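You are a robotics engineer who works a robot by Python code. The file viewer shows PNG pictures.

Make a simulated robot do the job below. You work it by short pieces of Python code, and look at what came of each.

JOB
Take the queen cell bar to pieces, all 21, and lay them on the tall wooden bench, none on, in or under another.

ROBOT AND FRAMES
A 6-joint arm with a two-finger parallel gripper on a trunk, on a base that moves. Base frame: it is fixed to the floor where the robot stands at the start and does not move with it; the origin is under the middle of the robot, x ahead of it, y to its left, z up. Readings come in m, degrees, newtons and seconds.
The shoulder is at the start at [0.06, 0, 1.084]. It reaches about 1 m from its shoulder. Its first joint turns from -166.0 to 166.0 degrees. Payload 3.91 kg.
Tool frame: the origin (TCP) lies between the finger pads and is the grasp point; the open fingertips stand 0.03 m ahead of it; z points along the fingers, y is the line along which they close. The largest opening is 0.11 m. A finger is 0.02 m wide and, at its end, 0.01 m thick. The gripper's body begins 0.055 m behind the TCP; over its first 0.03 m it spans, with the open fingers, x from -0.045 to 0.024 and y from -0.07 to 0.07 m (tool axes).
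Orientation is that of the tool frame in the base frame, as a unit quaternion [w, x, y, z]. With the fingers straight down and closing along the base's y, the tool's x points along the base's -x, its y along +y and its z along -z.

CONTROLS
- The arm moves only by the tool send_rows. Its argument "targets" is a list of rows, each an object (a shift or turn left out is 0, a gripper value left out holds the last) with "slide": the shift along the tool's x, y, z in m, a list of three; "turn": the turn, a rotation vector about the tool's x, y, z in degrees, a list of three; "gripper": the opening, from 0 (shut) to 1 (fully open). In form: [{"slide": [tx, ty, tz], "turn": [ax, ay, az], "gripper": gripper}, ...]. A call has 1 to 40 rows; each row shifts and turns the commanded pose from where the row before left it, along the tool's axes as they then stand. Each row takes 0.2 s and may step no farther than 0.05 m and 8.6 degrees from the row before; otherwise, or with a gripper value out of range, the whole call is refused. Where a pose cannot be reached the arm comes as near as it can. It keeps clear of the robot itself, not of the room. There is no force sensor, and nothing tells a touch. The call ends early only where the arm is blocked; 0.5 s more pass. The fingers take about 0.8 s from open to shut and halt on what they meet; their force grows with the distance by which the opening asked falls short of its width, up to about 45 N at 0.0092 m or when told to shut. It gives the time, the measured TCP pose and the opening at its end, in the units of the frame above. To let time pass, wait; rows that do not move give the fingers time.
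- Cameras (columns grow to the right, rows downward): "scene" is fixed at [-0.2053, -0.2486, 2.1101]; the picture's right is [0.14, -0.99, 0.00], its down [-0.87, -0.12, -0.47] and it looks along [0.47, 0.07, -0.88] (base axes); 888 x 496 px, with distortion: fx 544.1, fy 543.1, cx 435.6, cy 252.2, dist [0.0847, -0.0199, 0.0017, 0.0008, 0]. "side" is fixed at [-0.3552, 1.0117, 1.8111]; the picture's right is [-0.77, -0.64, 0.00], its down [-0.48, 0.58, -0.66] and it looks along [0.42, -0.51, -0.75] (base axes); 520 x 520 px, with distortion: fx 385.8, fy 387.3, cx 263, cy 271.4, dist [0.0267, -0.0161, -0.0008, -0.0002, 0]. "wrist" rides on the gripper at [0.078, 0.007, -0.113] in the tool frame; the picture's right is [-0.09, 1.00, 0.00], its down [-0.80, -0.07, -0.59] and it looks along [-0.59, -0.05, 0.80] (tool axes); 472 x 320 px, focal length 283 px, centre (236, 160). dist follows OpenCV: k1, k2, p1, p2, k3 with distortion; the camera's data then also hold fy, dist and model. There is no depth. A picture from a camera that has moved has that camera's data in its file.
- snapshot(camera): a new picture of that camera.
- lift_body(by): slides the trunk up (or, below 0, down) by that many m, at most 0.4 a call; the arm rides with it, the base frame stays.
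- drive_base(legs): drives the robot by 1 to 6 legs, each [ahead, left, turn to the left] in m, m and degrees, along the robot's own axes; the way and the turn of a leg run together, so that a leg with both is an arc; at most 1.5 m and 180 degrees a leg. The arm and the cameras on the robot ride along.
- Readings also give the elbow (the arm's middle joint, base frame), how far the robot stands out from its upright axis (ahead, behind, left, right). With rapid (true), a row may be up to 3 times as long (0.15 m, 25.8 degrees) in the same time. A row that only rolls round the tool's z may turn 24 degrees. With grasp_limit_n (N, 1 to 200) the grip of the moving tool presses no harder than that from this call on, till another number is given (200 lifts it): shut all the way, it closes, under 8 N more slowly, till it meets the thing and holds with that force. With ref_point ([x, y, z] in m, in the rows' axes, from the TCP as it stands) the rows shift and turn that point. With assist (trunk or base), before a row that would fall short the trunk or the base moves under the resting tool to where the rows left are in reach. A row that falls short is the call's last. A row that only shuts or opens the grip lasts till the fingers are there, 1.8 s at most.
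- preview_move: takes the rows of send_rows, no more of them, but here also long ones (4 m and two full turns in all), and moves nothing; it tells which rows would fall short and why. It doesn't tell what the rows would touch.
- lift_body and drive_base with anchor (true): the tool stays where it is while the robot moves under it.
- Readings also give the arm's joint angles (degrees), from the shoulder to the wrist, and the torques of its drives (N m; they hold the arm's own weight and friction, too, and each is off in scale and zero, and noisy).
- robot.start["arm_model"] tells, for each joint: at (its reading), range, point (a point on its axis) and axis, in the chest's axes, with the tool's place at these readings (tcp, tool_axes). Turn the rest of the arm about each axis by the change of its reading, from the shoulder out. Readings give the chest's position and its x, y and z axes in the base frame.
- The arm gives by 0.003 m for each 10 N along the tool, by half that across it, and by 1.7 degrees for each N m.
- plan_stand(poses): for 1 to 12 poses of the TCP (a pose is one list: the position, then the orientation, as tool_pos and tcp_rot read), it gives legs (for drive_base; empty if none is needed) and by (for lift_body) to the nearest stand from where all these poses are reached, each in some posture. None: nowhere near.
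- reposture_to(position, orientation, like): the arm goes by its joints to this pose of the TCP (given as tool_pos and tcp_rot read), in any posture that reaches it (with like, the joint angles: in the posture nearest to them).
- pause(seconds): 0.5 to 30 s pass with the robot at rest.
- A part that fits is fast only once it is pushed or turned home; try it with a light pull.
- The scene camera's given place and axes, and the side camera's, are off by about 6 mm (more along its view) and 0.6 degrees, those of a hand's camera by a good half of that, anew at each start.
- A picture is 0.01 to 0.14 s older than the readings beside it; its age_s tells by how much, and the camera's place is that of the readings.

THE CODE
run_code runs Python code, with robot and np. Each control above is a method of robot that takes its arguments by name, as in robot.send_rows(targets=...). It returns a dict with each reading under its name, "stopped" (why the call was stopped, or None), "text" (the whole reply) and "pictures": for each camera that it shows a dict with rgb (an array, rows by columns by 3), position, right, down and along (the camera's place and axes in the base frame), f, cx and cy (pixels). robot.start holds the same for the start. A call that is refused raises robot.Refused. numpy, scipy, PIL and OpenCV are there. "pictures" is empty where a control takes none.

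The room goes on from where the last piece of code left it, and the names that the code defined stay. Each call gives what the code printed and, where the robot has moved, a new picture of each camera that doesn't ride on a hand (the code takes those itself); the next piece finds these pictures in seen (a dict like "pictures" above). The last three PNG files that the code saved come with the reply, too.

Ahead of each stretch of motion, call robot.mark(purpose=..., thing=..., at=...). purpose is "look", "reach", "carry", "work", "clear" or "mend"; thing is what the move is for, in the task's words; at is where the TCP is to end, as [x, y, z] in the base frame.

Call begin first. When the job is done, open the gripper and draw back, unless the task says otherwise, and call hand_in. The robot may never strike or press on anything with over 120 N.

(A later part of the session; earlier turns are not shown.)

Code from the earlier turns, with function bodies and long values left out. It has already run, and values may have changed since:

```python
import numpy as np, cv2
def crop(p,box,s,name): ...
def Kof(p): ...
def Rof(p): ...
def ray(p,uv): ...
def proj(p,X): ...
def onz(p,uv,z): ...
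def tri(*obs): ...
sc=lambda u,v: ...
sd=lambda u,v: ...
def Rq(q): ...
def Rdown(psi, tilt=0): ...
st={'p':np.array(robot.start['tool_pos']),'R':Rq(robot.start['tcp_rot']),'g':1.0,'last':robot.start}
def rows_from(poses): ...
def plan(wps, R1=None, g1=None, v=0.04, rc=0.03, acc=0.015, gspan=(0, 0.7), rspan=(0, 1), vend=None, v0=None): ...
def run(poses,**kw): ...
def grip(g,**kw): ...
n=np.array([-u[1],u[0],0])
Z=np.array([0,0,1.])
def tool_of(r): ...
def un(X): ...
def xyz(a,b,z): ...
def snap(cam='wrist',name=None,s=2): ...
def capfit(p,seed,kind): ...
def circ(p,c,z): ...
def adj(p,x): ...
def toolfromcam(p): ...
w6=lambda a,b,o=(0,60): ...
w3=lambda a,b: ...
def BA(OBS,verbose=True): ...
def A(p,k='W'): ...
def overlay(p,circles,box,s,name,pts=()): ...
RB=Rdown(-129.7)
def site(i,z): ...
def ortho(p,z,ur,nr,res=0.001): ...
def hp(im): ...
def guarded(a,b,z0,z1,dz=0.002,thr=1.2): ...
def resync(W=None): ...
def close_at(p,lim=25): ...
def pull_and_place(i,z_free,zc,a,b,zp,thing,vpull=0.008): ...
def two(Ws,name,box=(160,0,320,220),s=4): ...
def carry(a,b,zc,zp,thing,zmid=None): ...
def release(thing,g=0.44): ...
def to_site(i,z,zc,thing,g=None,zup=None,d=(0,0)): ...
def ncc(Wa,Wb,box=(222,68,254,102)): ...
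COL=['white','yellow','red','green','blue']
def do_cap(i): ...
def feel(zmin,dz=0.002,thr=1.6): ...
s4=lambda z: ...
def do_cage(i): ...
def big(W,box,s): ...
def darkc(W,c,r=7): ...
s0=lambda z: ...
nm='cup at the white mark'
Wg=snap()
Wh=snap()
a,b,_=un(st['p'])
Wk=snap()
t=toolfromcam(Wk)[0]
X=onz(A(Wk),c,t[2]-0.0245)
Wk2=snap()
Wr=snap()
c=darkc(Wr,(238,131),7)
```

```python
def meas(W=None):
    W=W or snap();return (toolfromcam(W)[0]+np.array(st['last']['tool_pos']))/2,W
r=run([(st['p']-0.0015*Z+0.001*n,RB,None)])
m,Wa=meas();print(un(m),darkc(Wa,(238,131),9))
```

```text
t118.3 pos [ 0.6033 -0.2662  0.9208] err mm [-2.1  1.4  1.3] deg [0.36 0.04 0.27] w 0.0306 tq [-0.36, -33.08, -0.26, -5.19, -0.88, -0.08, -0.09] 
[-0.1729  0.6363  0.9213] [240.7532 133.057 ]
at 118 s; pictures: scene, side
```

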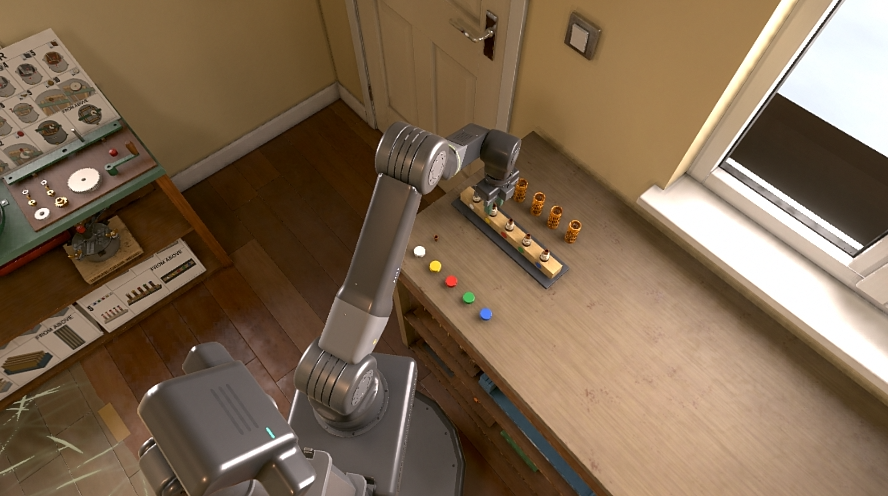

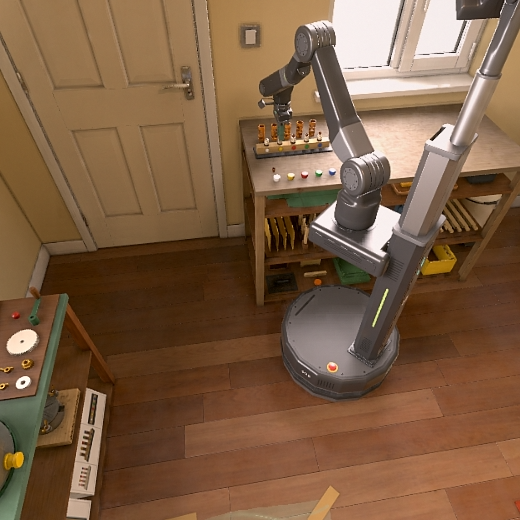

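```python
LOG=[]
def settle_z(zt,tol=0.0014):
    m,W=meas()
    if abs(m[2]-zt)>tol:
        run([(st['p']-0.6*(m[2]-zt)*Z,RB,None)]);m,W=meas()
    return m,W
def set_down(zc):
    # zc: measured TCP height at which the thing touches
    for k in range(3):
        m,W=meas()
        if m[2]<zc+0.0009: break
        run([(st['p']-min(0.002,max(0.001,0.7*(m[2]-zc)))*Z,RB,None)])
    print('set down',round(m[2]-zc,4))
def do_cup(i,there=False):
    nm='cup at the %s mark'%COL[i]
    if not there:
        to_site(i,0.9205,0.955,nm,d=(0,0.0))
        m,Wa=settle_z(0.9212);c=darkc(Wa,(238,131),9);print(un(m),c)
        assert abs(c[0]-237.5)<6 and abs(c[1]-132)<6
    r=grip(0.0,grasp_limit_n=18);m,Wg=meas();zg=m[2];print('zg',zg)
    assert 0.0105<r['grip_width']<0.0135
    robot.mark(purpose='work',thing=nm+', pulled out',at=list(site(i,0.943)))
    r=run(plan([st['p']+0.022*Z],v=0.009,acc=0.004,v0=0.002,vend=0.004))
    Wh=snap();c=ncc(Wg,Wh,(222,75,256,108));print('ncc',c);LOG.append(Wh)
    assert c<0.6 and r['grip_width']>0.0105
    a=-0.235+0.062*i;zp=zg-0.0595
    robot.mark(purpose='carry',thing=nm,at=list(xyz(a,0.487,zp)))
    a0,b0,_=un(st['p'])
    run(plan([xyz(a0,b0,0.955),xyz(a,0.55,0.945),xyz(a,0.487,0.91),xyz(a,0.487,zp)],v=0.035,rc=0.03,vend=0.001,acc=0.008))
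    set_down(zp)
    release(nm,0.28);Wr=snap();LOG.append(Wr);c=darkc(Wr,(238,131),7);print('after',c)
    assert abs(c[0]-237.5)<4 and abs(c[1]-132)<6
print(ncc(Wg,Wh,(222,75,256,108)))
try:
    do_cup(1,True);do_cup(2)
finally:
    if LOG: two(LOG,'a.png',box=(190,50,290,180),s=4)
```

```text
0.13376340378213297
t119.8 pos [ 0.6043 -0.2673  0.9221] err mm [-1.1  0.3  2.6] deg [-0.2   0.16  0.37] w 0.0119 tq [0.19, -31.53, -0.09, -5.2, -0.78, 0.44, -0.12] 
zg 0.9219315432029971
t121.0 pos [ 0.6047 -0.2669  0.9417] err mm [-0.7  0.7  0.2] deg [0.06 0.15 0.37] w 0.0118 tq [-0.23, -32.24, -0.28, -5.9, -0.97, 0.15, -0.13] 
ncc 0.23157796425698426
t123.3 pos [ 0.485  -0.171   0.8619] err mm [-2.3  1.  -0.5] deg [-0.1   0.21  0.37] w 0.0118 tq [-0.56, -26.42, -0.5, -3.15, -0.54, -0.06, -0.07] 
set down 0.0004
t124.9 pos [ 0.486  -0.1716  0.863 ] err mm [-1.3  0.4  0.6] deg [0.06 0.41 0.27] w 0.031 tq [0.19, -26.7, 0.17, -3.18, -0.55, 0.12, -0.16] 
after [237.3269 130.8462]
t127.3 pos [ 0.5659 -0.3141  0.9203] err mm [ 0.3  1.1 -0.2] deg [0.06 0.41 0.27] w 0.031 tq [-0.35, -31.99, 0.06, -5.42, -1.03, -0.17, -0.02] 
[-0.1118  0.6373  0.9202] [237.4929 135.0929]
t129.2 pos [ 0.5659 -0.3141  0.9204] err mm [ 0.3  1.1 -0.1] deg [-0.05  0.1   0.27] w 0.012 tq [-0.5, -32.01, -0.03, -5.61, -0.88, -0.17, -0.07] 
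zg 0.9208820728937046
t130.4 pos [ 0.5647 -0.3146  0.9436] err mm [-0.9  0.6  1.1] deg [-0.1  -0.05  0.27] w 0.012 tq [-0.47, -31.36, -0.12, -5.46, -0.96, -0.02, -0.09] 
ncc -0.017113393181530375
t132.8 pos [ 0.4476 -0.2201  0.8623] err mm [-0.7  0.1  0.9] deg [-0.05  0.1   0.27] w 0.012 tq [-0.18, -25.82, -0.81, -2.63, -0.53, -0.09, -0.02] 
t133.2 pos [ 0.4468 -0.2195  0.8596] err mm [-1.5  0.7 -0.6] deg [-0.05  0.1   0.27] w 0.012 tq [0.11, -25.31, -0.08, -2.94, -0.52, -0.13, -0.09] 
set down -0.0002
t134.0 pos [ 0.4467 -0.2192  0.8599] err mm [-1.6  1.  -0.3] deg [-0.05  0.1   0.27] w 0.0309 tq [-0.2, -25.84, -0.52, -2.86, -0.49, 0.0, -0.12] 
after [237.6102 133.7458]
at 134 s; pictures: scene, side, a.png
```

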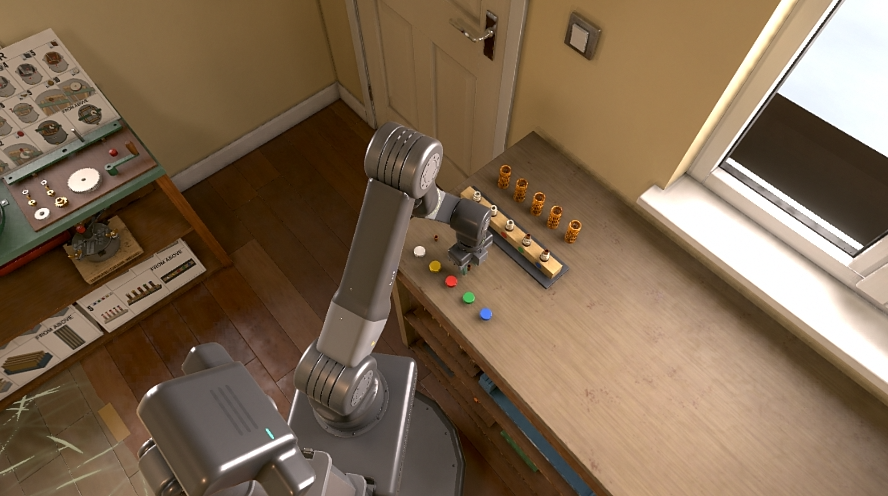

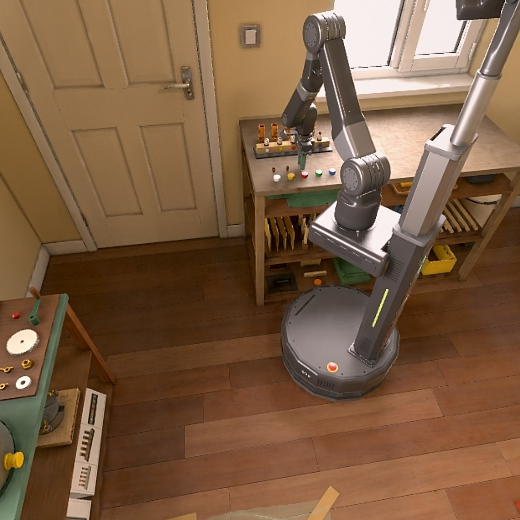

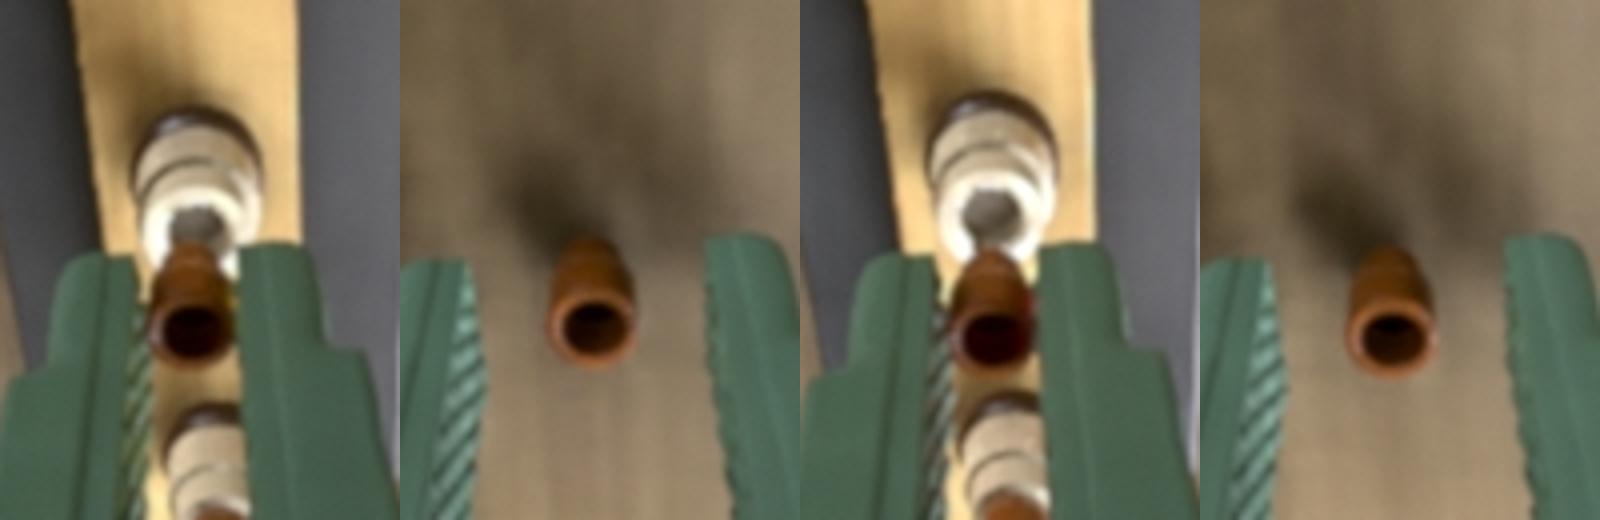

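```python
LOG=[]
try:
    do_cup(3);do_cup(4)
finally:
    if LOG: two(LOG,'a.png',box=(190,50,290,180),s=4)
```

```text
t136.6 pos [ 0.5268 -0.3635  0.9206] err mm [ 0.8 -0.6  0.1] deg [-0.05  0.1   0.27] w 0.0309 tq [0.01, -30.98, -0.16, -5.45, -0.88, 0.15, -0.03] 
[-0.0492  0.6384  0.9201] [234.6429 134.5   ]
t138.2 pos [ 0.527  -0.3637  0.9208] err mm [ 1.  -0.8  0.3] deg [0.37 0.3  0.37] w 0.0121 tq [-0.73, -31.62, -0.35, -6.03, -0.88, -0.49, 0.0] 
zg 0.9209305456727792
t139.3 pos [ 0.5251 -0.3639  0.9426] err mm [-0.9 -1.   0.1] deg [ 0.26 -0.01  0.27] w 0.0121 tq [-0.08, -31.08, -0.25, -5.87, -1.03, 0.12, -0.1] 
ncc 0.13191486973515107
t141.7 pos [ 0.4089 -0.2683  0.863 ] err mm [-0.4  0.1  1.6] deg [0.26 0.25 0.27] w 0.0121 tq [-0.68, -25.1, -0.01, -2.98, -0.44, -0.05, -0.03] 
t142.2 pos [ 0.4087 -0.2703  0.8613] err mm [-0.6 -1.9  0.9] deg [0.26 0.25 0.27] w 0.0121 tq [0.7, -25.22, 0.11, -3.45, -0.37, 0.04, -0.14] 
set down -0.0001
t143.0 pos [ 0.4084 -0.27    0.8615] err mm [-0.9 -1.6  1.1] deg [-0.15  0.31  0.27] w 0.0311 tq [-0.23, -25.69, -0.04, -2.82, -0.55, 0.04, -0.15] 
after [236.8103 133.6983]
t145.3 pos [ 0.4869 -0.4117  0.9206] err mm [ 0.6 -1.2  0.1] deg [-0.15  0.31  0.27] w 0.0311 tq [-0.36, -32.77, -0.51, -4.87, -0.99, -0.04, 0.0] 
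[0.0121 0.6371 0.9208] [234.0876 134.1533]
t147.1 pos [ 0.4859 -0.4104  0.9212] err mm [-0.4  0.1  0.7] deg [0.21 0.35 0.27] w 0.012 tq [-0.96, -32.1, -0.19, -6.5, -0.9, -0.66, -0.04] 
zg 0.9215206777762627
t148.5 pos [ 0.4876 -0.4115  0.9431] err mm [ 1.3 -1.   0.6] deg [0.26 0.25 0.37] w 0.012 tq [-0.06, -31.86, -0.19, -5.6, -0.89, -0.03, -0.1] 
ncc 0.19703378607349759
t150.8 pos [ 0.3705 -0.3162  0.8634] err mm [0.2 0.4 1.4] deg [0.26 0.25 0.52] w 0.0112 tq [-0.76, -26.06, -0.12, -3.13, -0.66, 0.03, -0.09] 
t151.3 pos [ 0.369  -0.3151  0.8619] err mm [-1.3  1.5  1. ] deg [0.21 0.1  0.52] w 0.0112 tq [0.3, -23.94, -0.2, -3.03, -0.5, 0.06, -0.06] 
set down 0.0006
t152.1 pos [ 0.3687 -0.3154  0.8613] err mm [-1.6  1.2  0.4] deg [0.46 0.09 0.52] w 0.031 tq [-0.04, -25.0, -0.85, -3.13, -0.62, -0.08, -0.09] 
after [237.8609 132.8696]
at 152 s; pictures: scene, side, a.png
```

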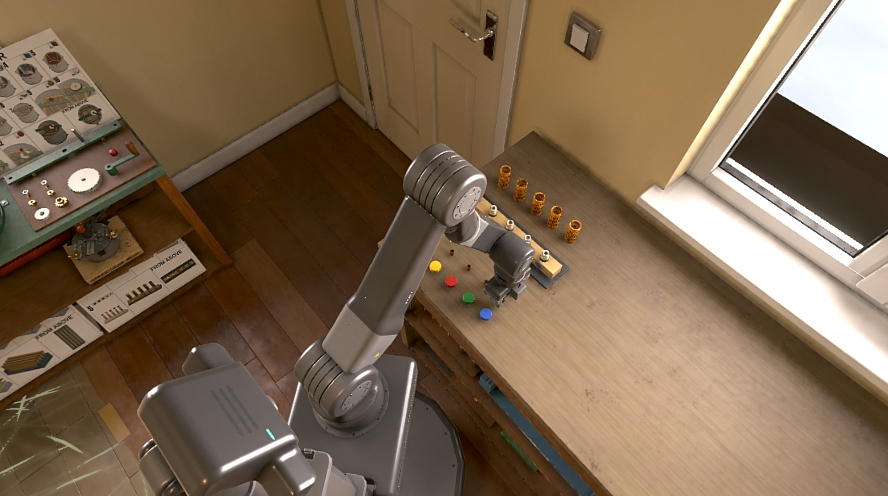

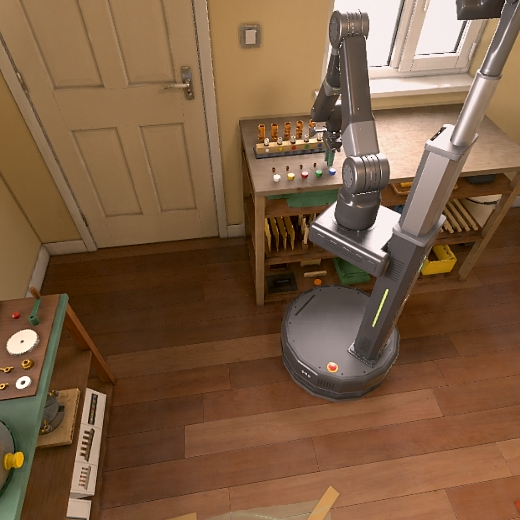

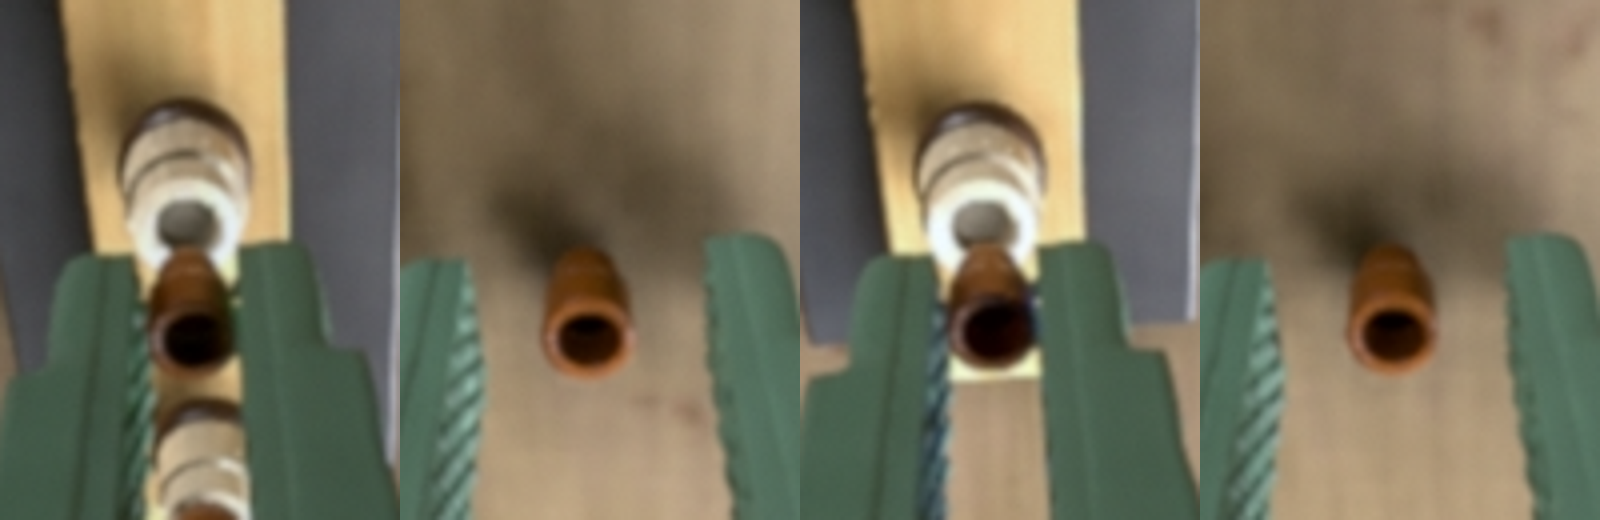

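```python
nm='holder at the blue mark'
to_site(4,0.900,0.945,nm,g=0.35,d=(0.0,-0.001))
m,Wa=settle_z(0.9005,0.002);print(un(m))
r=grip(0.0,grasp_limit_n=25);m,Wg=meas();zg=m[2];print(zg)
assert 0.016<r['grip_width']<0.0215
robot.mark(purpose='work',thing=nm+', pulled off',at=list(site(4,0.925)))
r=run(plan([st['p']+0.024*Z],v=0.007,acc=0.004,v0=0.002,vend=0.004))
Wh=snap()
two([Wa,Wg,Wh],'a.png',box=(185,30,295,200),s=5)
crop(snap('side'),(280,110,340,165),16,'b.png')
crop(snap('scene'),(500,210,590,300),10,'c.png')
```

```text
t154.6 pos [ 0.4874 -0.4119  0.8975] err mm [ 1.9 -2.  -2.5] deg [0.46 0.09 0.52] w 0.0383 tq [-0.25, -32.3, -0.43, -4.97, -0.91, -0.08, -0.14] 
t155.2 pos [ 0.4858 -0.4113  0.9011] err mm [ 0.3 -1.4 -0.7] deg [0.31 0.15 0.52] w 0.0383 tq [-0.05, -31.62, -0.12, -5.33, -0.8, 0.05, -0.11] 
[0.013  0.6358 0.9005]
t156.7 pos [ 0.4852 -0.4099  0.8992] err mm [-0.3  0.  -2.6] deg [0.26 0.25 0.01] w 0.0195 tq [-0.35, -33.2, -0.12, -6.54, -1.15, -0.89, -0.16] 
0.8996409361508227
t158.0 pos [ 0.4852 -0.4111  0.9235] err mm [-0.3 -1.2 -2.3] deg [-0.05  0.1   0.01] w 0.0195 tq [0.15, -30.84, -0.04, -5.13, -0.81, 0.09, -0.09]
at 158 s; pictures: scene, side, a.png, b.png, c.png
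```

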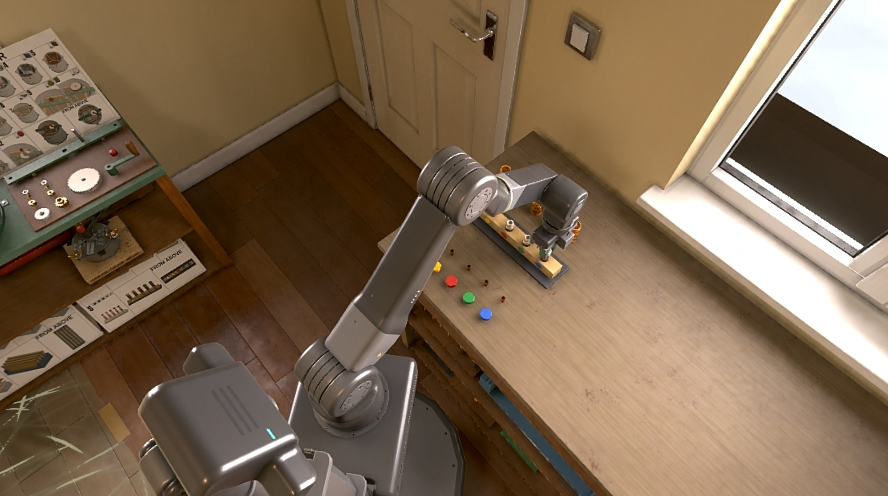

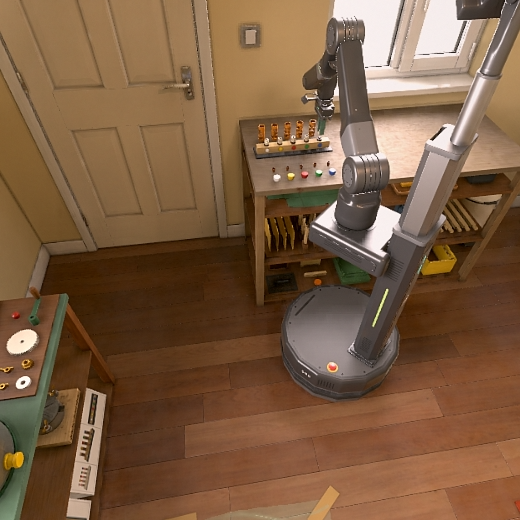

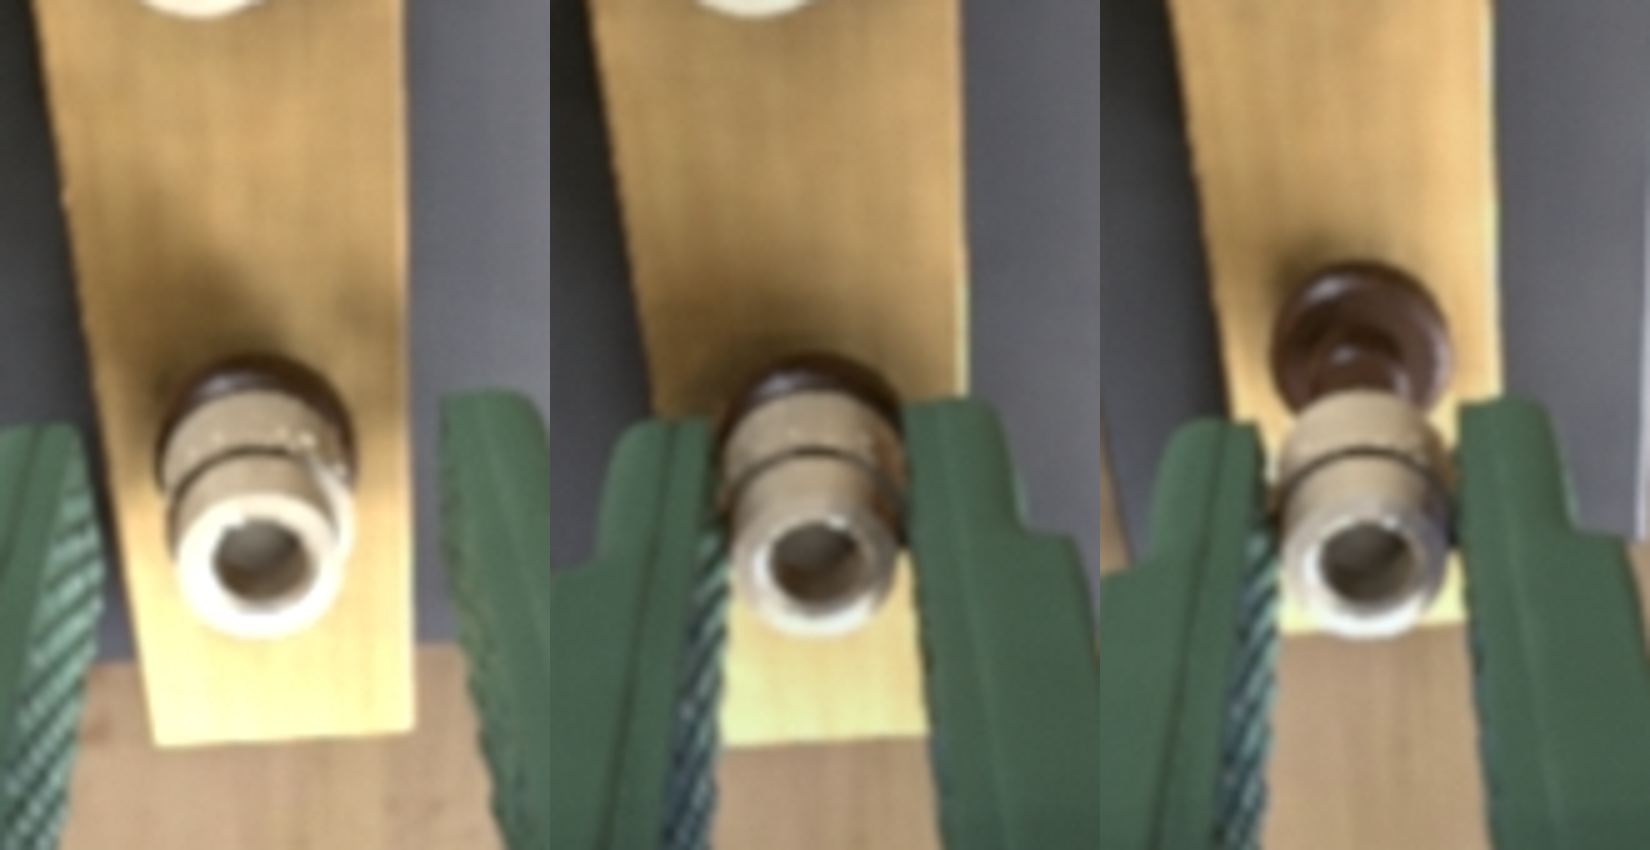

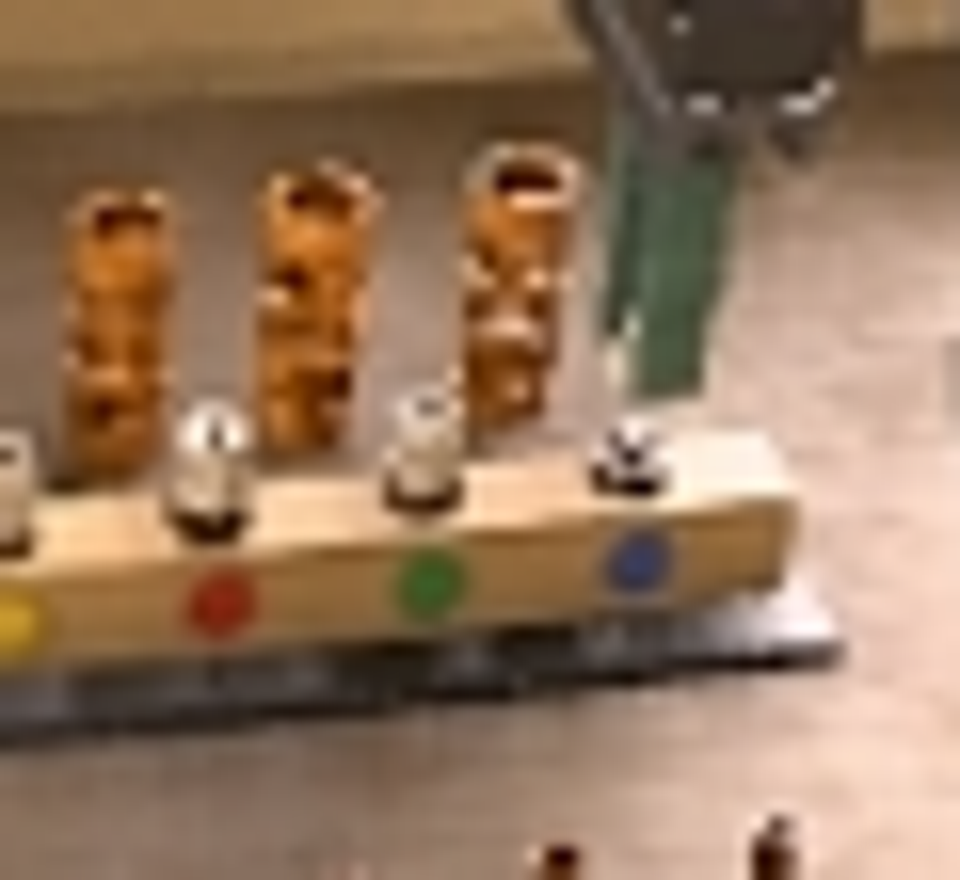

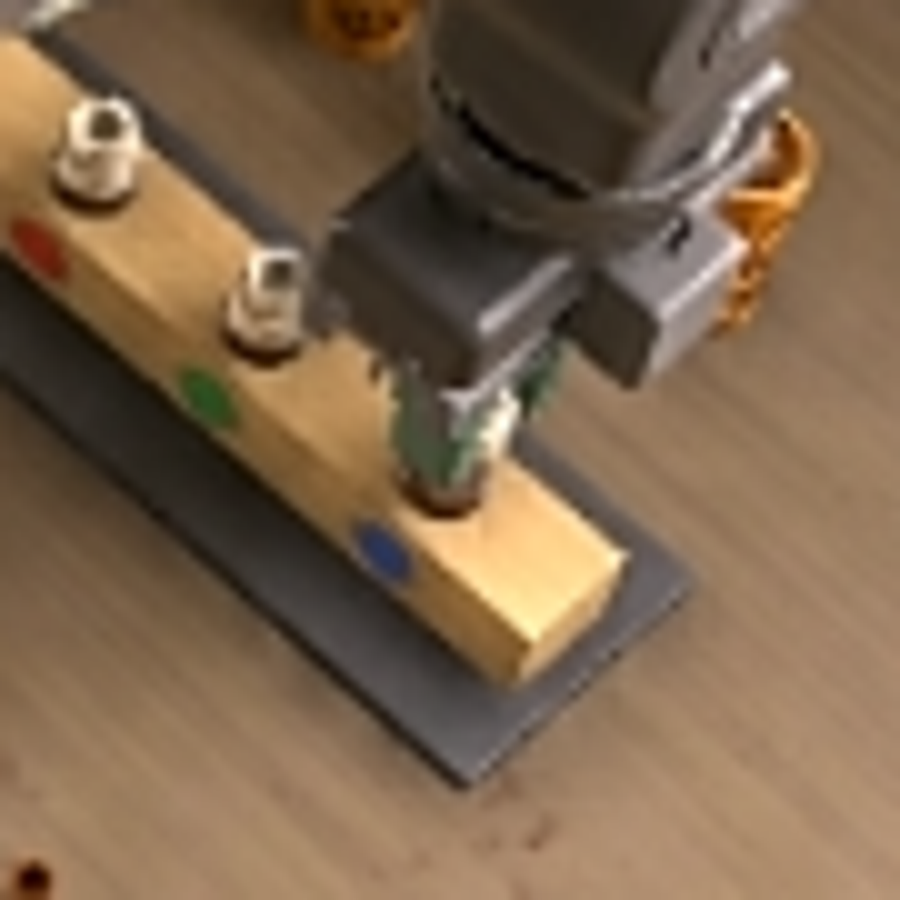

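```python
robot.mark(purpose='carry',thing=nm,at=list(xyz(0.013,0.545,0.8555)))
a0,b0,_=un(st['p'])
r=run(plan([xyz(a0,b0,0.937),xyz(0.013,0.545,0.925),xyz(0.013,0.545,0.8575)],v=0.03,rc=0.03,vend=0.001,acc=0.008))
m,Wk=meas();print(un(m))
feel(0.853,dz=0.0015,thr=2.0)
m,Wk2=meas();print(un(m))
two([Wk,Wk2],'a.png',box=(185,30,295,200),s=5)
```

```text
t160.2 pos [ 0.4171 -0.3557  0.8589] err mm [ 1.7 -2.6  1.4] deg [-0.05  0.1   0.01] w 0.0195 tq [-0.44, -27.89, 0.1, -4.25, -0.65, 0.2, -0.07] 
[0.0135 0.5471 0.8587]
t160.7 pos [ 0.4156 -0.355   0.8569] err mm [ 0.2 -1.9  0.9] deg [0.06 0.15 0.01] w 0.0195 tq [0.05, -28.42, 0.2, -4.06, -0.66, -0.05, -0.07] 
t161.2 pos [ 0.4148 -0.3537  0.8547] err mm [-0.6 -0.6  0.2] deg [-0.05  0.1   0.01] w 0.0195 tq [0.74, -28.57, -0.35, -3.16, -0.66, -0.13, -0.09] 
t161.6 pos [ 0.4155 -0.3558  0.8543] err mm [ 0.1 -2.7  1.3] deg [-0.05  0.1   0.01] w 0.0195 tq [-0.15, -28.45, -0.5, -3.46, -0.55, -0.12, -0.11] 
[0.0143 0.5466 0.8539]
at 162 s; pictures: scene, side, a.png
```

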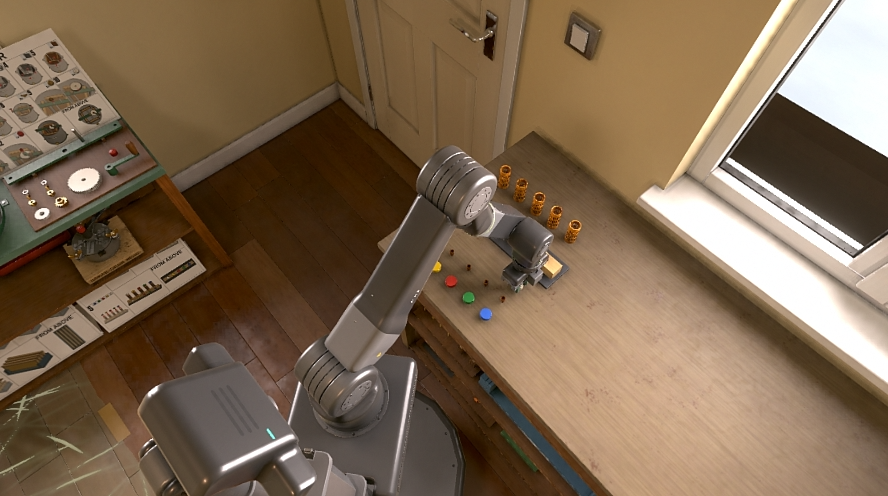

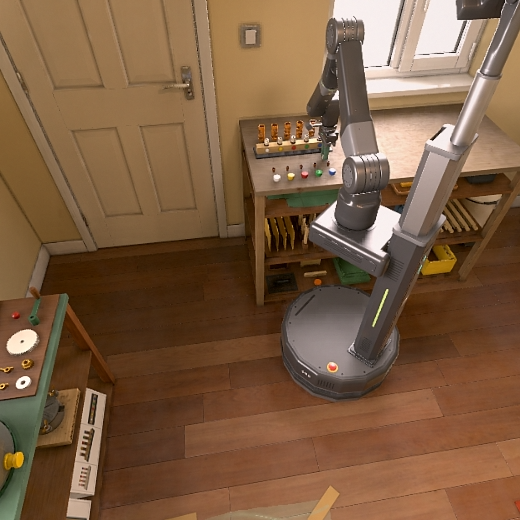

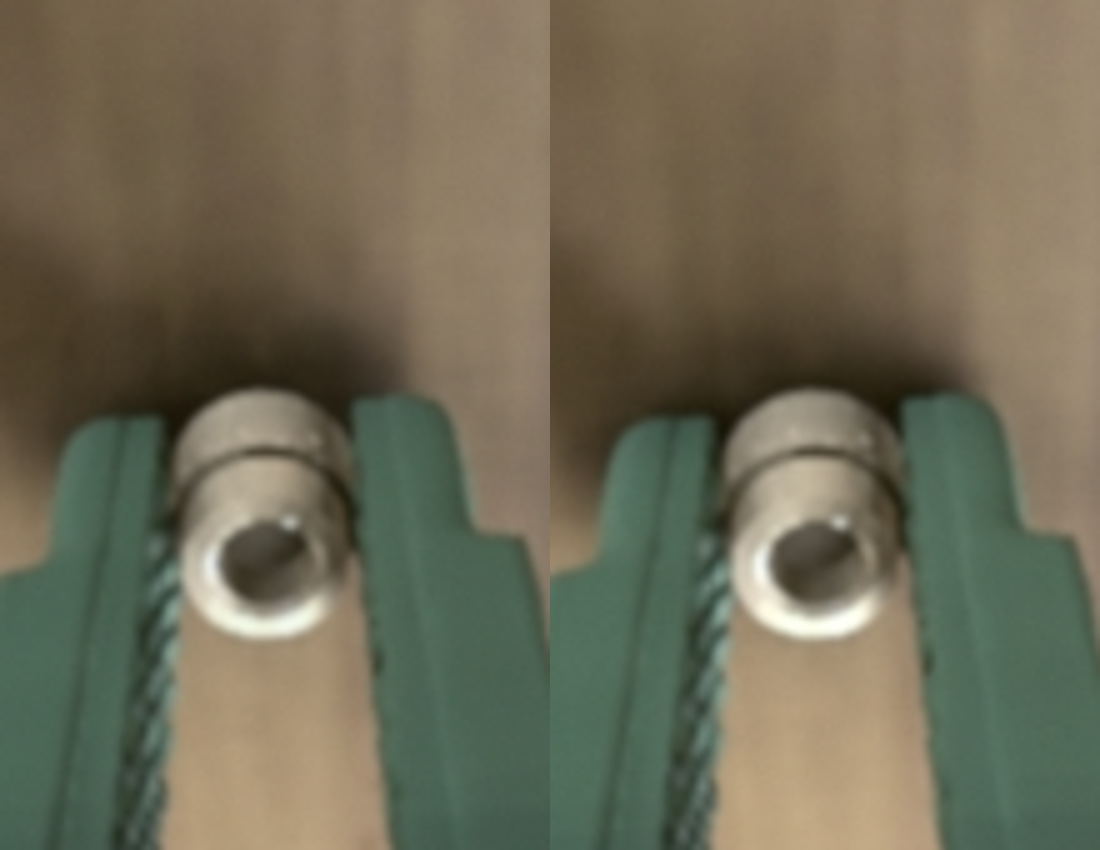

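```python
feel(0.8515,dz=0.0015,thr=1.5)
m,Wk2=meas();print(un(m))
release(nm,0.35);Wr=snap()
two([Wk2,Wr],'a.png',box=(185,30,295,200),s=5)
```

```text
t162.0 pos [ 0.4146 -0.3538  0.852 ] err mm [-0.8 -0.7  0.5] deg [0.   0.   0.01] w 0.0195 tq [-0.23, -27.05, -0.11, -3.72, -0.58, -0.14, -0.12] 
[0.014  0.5447 0.8521]
t162.8 pos [ 0.4157 -0.3556  0.852 ] err mm [ 0.3 -2.5  0.5] deg [0.06 0.15 0.01] w 0.0386 tq [-0.17, -28.42, 0.04, -3.47, -0.77, -0.09, -0.11]
at 163 s; pictures: scene, side, a.png
```

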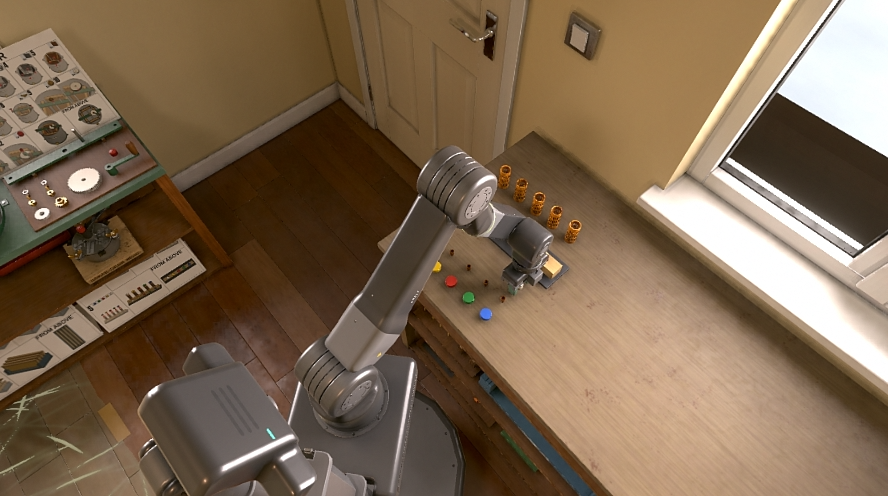

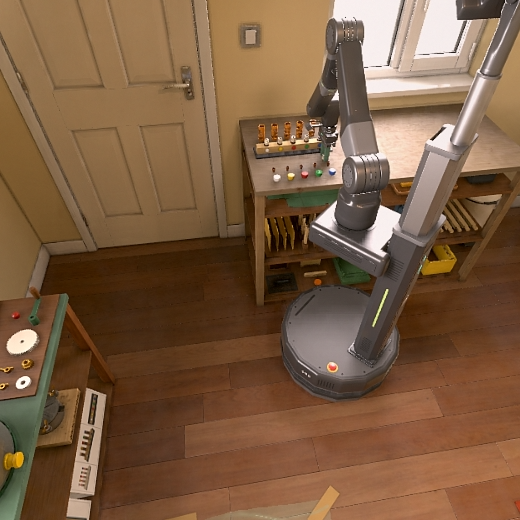

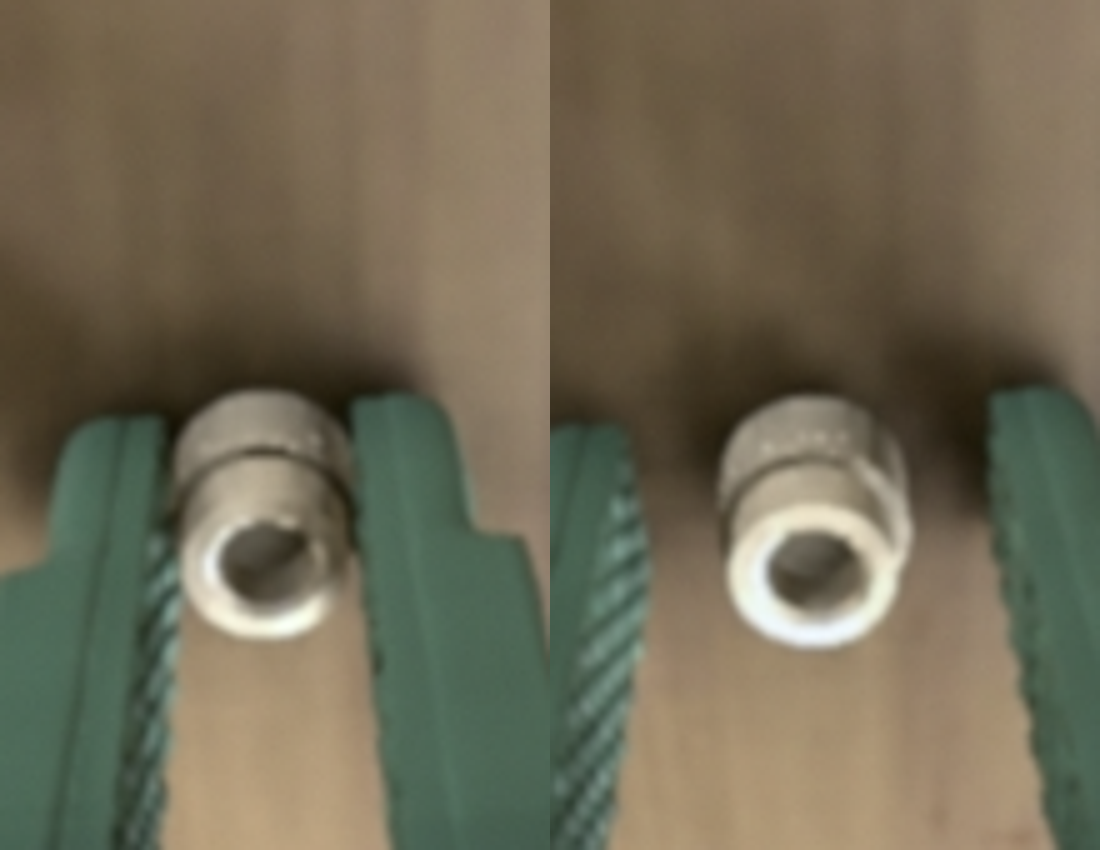

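```python
LOG=[]
def do_holder(i,dn):
    nm='holder at the %s mark'%COL[i]
    to_site(i,0.9015,0.937,nm,zup=0.925,d=(0.0,dn))
    m,Wa=meas();print(un(m))
    if not 0.8975<m[2]<0.9042: m,Wa=settle_z(0.901)
    r=grip(0.0,grasp_limit_n=25);m,Wg=meas();zg=m[2];print('zg',zg)
    assert 0.018<r['grip_width']<0.021
    robot.mark(purpose='work',thing=nm+', pulled off',at=list(site(i,0.925)))
    r=run(plan([st['p']+0.024*Z],v=0.009,acc=0.004,v0=0.002,vend=0.004))
    Wh=snap();LOG.extend([Wa,Wh]);c=ncc(Wg,Wh,(222,75,256,108));print('ncc',c)
    assert c<0.75 and r['grip_width']>0.018
    a=-0.235+0.062*i;zp=zg-0.046
    robot.mark(purpose='carry',thing=nm,at=list(xyz(a,0.545,zp)))
    a0,b0,_=un(st['p'])
    run(plan([xyz(a0,b0,0.937),xyz(a,0.545,0.925),xyz(a,0.545,zp-0.0005)],v=0.03,rc=0.03,vend=0.001,acc=0.008))
    set_down(zp+0.0008)
    release(nm,0.35);LOG.append(snap())
print(ncc(Wg,Wh,(222,75,256,108)))
try:
    do_holder(3,-0.0015);do_holder(2,-0.001)
finally:
    if LOG: two(LOG,'a.png',box=(190,50,290,180),s=3)
```

```text
0.655808742746429
t165.2 pos [ 0.5256 -0.3633  0.9009] err mm [ 0.8 -1.4 -0.6] deg [0.06 0.15 0.01] w 0.0386 tq [-0.22, -32.54, 0.22, -4.91, -0.8, -0.07, -0.1] 
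[-0.0491  0.6368  0.9006]
t166.8 pos [ 0.5253 -0.3632  0.9009] err mm [ 0.5 -1.3 -0.6] deg [0.17 0.46 0.01] w 0.0193 tq [-0.22, -32.32, -0.37, -6.76, -1.13, -1.08, -0.15] 
zg 0.9007955929421414
t168.1 pos [ 0.525  -0.3632  0.9265] err mm [ 0.2 -1.3  1. ] deg [-0.05  0.1   0.01] w 0.0193 tq [-0.44, -31.89, -0.55, -4.97, -0.85, 0.01, -0.13] 
ncc 0.6723991262610646
t170.3 pos [ 0.4547 -0.3045  0.8561] err mm [0.3 0.4 1.8] deg [-0.05  0.1   0.01] w 0.0193 tq [-0.3, -28.58, -0.25, -3.76, -0.53, -0.04, -0.16] 
set down 0.0007
t171.1 pos [ 0.454  -0.3056  0.856 ] err mm [-0.4 -0.7  1.7] deg [0.06 0.15 0.01] w 0.0385 tq [-0.51, -28.51, -0.79, -3.74, -0.56, 0.05, -0.12] 
t173.2 pos [ 0.5653 -0.3141  0.9018] err mm [0.5 0.5 0.3] deg [0.01 0.26 0.01] w 0.0385 tq [0.11, -33.2, 0.06, -4.79, -0.83, -0.15, -0.14] 
[-0.1115  0.6373  0.9021]
t174.7 pos [ 0.565  -0.3156  0.9022] err mm [ 0.2 -1.   0.7] deg [-0.15  0.31  0.01] w 0.0193 tq [-1.02, -33.17, -0.18, -5.95, -0.53, -0.58, -0.13] 
zg 0.901652377279835
t175.8 pos [ 0.5649 -0.315   0.9252] err mm [ 0.1 -0.4 -0.3] deg [-0.1   0.21  0.01] w 0.0193 tq [0.02, -31.47, -0.27, -5.76, -0.95, 0.16, -0.14] 
ncc 0.6487998065709087
t177.8 pos [ 0.493  -0.2593  0.8548] err mm [-0.4 -2.6 -0.4] deg [0.26 0.25 0.01] w 0.0193 tq [-0.35, -29.1, 0.06, -3.79, -0.6, -0.2, -0.17] 
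set down -0.0013
t178.6 pos [ 0.4929 -0.2589  0.8549] err mm [-0.5 -2.2 -0.3] deg [-0.1   0.21  0.01] w 0.0384 tq [-0.23, -29.03, 0.11, -3.66, -0.63, 0.05, -0.12]
at 179 s; pictures: scene, side, a.png
```

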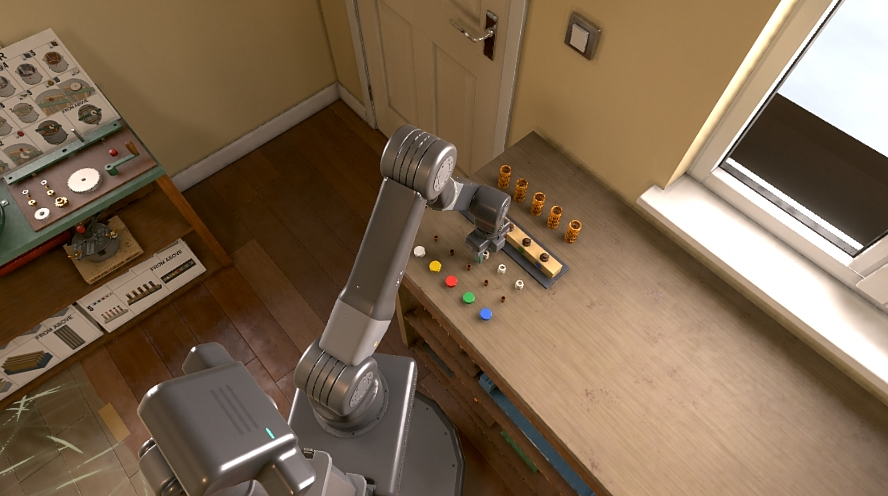

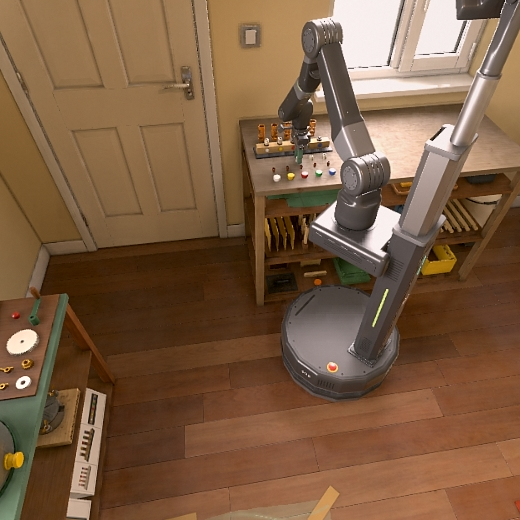

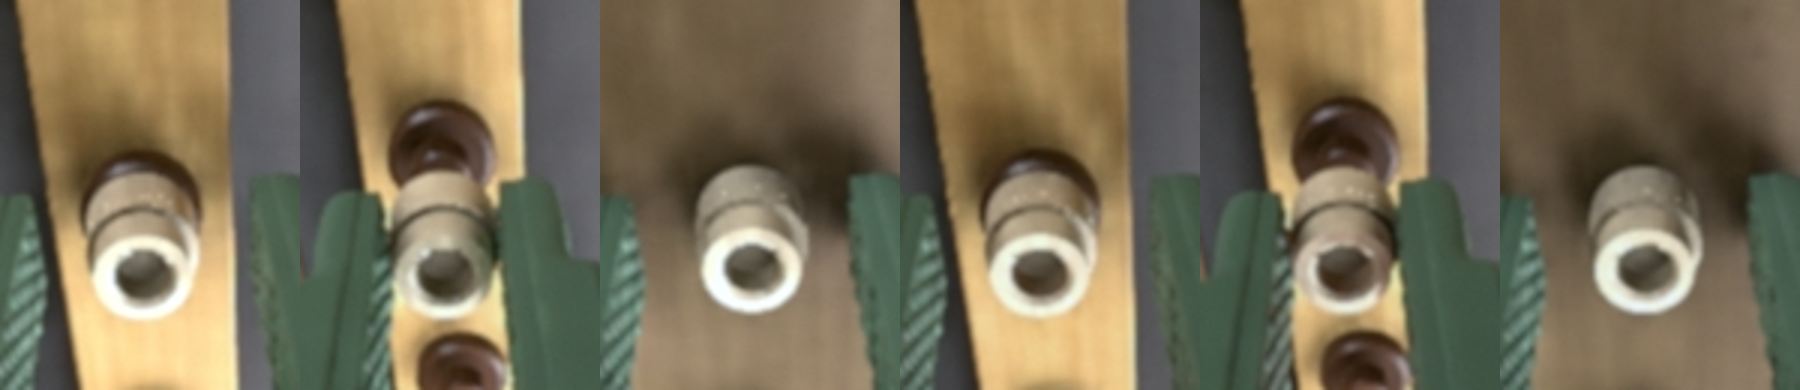

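```python
LOG=[]
try:
    do_holder(1,-0.0015);do_holder(0,-0.0015)
finally:
    if LOG: two(LOG,'a.png',box=(190,50,290,180),s=3)
Wz=snap('wrist','b.png',3)
crop(snap('scene'),(400,150,600,330),6,'c.png')
```

```text
t180.9 pos [ 0.6044 -0.2657  0.9027] err mm [0.3 0.9 1.2] deg [0.01 0.26 0.01] w 0.0384 tq [0.27, -33.78, -0.07, -5.51, -0.87, -0.05, -0.16] 
[-0.1745  0.6367  0.9029]
t182.4 pos [ 0.6049 -0.2668  0.9033] err mm [ 0.8 -0.2  1.8] deg [ 0.2  -0.16  0.11] w 0.0196 tq [-0.42, -31.05, -0.57, -5.3, -0.67, 0.35, -0.16] 
zg 0.9040375339772011
t183.6 pos [ 0.6051 -0.2677  0.925 ] err mm [ 1.  -1.1 -0.5] deg [ 0.15 -0.06  0.11] w 0.0195 tq [-0.18, -32.92, -0.85, -5.45, -0.99, 0.09, 0.01] 
ncc 0.6675718312320826
t185.6 pos [ 0.5325 -0.2078  0.859 ] err mm [0.1 0.7 1.5] deg [ 0.26 -0.01  0.11] w 0.0195 tq [0.13, -30.25, -0.09, -4.18, -0.66, -0.11, -0.09] 
set down -0.0005
t186.4 pos [ 0.5322 -0.2076  0.8595] err mm [-0.2  0.9  2. ] deg [ 0.26 -0.01  0.11] w 0.0382 tq [-0.01, -29.21, -0.07, -4.51, -0.7, 0.04, -0.17] 
t188.7 pos [ 0.6415 -0.2198  0.9013] err mm [-2.2 -0.9 -0.2] deg [0.26 0.25 0.01] w 0.0382 tq [-0.48, -33.71, -0.24, -5.2, -0.96, -0.13, -0.05] 
[-0.2332  0.637   0.9013]
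t190.2 pos [ 0.6424 -0.2195  0.9014] err mm [-1.3 -0.6 -0.1] deg [ 0.35 -0.21  0.01] w 0.0196 tq [-0.18, -33.47, -0.05, -4.14, -0.72, 0.91, -0.17] 
zg 0.9018370741733734
t191.3 pos [ 0.6426 -0.2203  0.926 ] err mm [-1.1 -1.4  0.5] deg [ 0.3  -0.11  0.01] w 0.0195 tq [0.08, -32.46, -0.04, -5.77, -0.89, 0.1, -0.14] 
ncc 0.6333005559423684
t193.6 pos [ 0.5712 -0.1612  0.8556] err mm [-0.2 -0.8  0.3] deg [ 0.3  -0.11  0.01] w 0.0195 tq [-0.08, -29.87, -0.04, -3.52, -0.64, -0.12, -0.15] 
set down -0.0011
t194.1 pos [ 0.5709 -0.1608  0.8557] err mm [-0.5 -0.4  0.4] deg [0.21 0.1  0.11] w 0.0386 tq [-0.34, -30.72, -0.12, -4.46, -0.7, 0.04, -0.12]
at 194 s; pictures: scene, side, a.png, b.png, c.png
```

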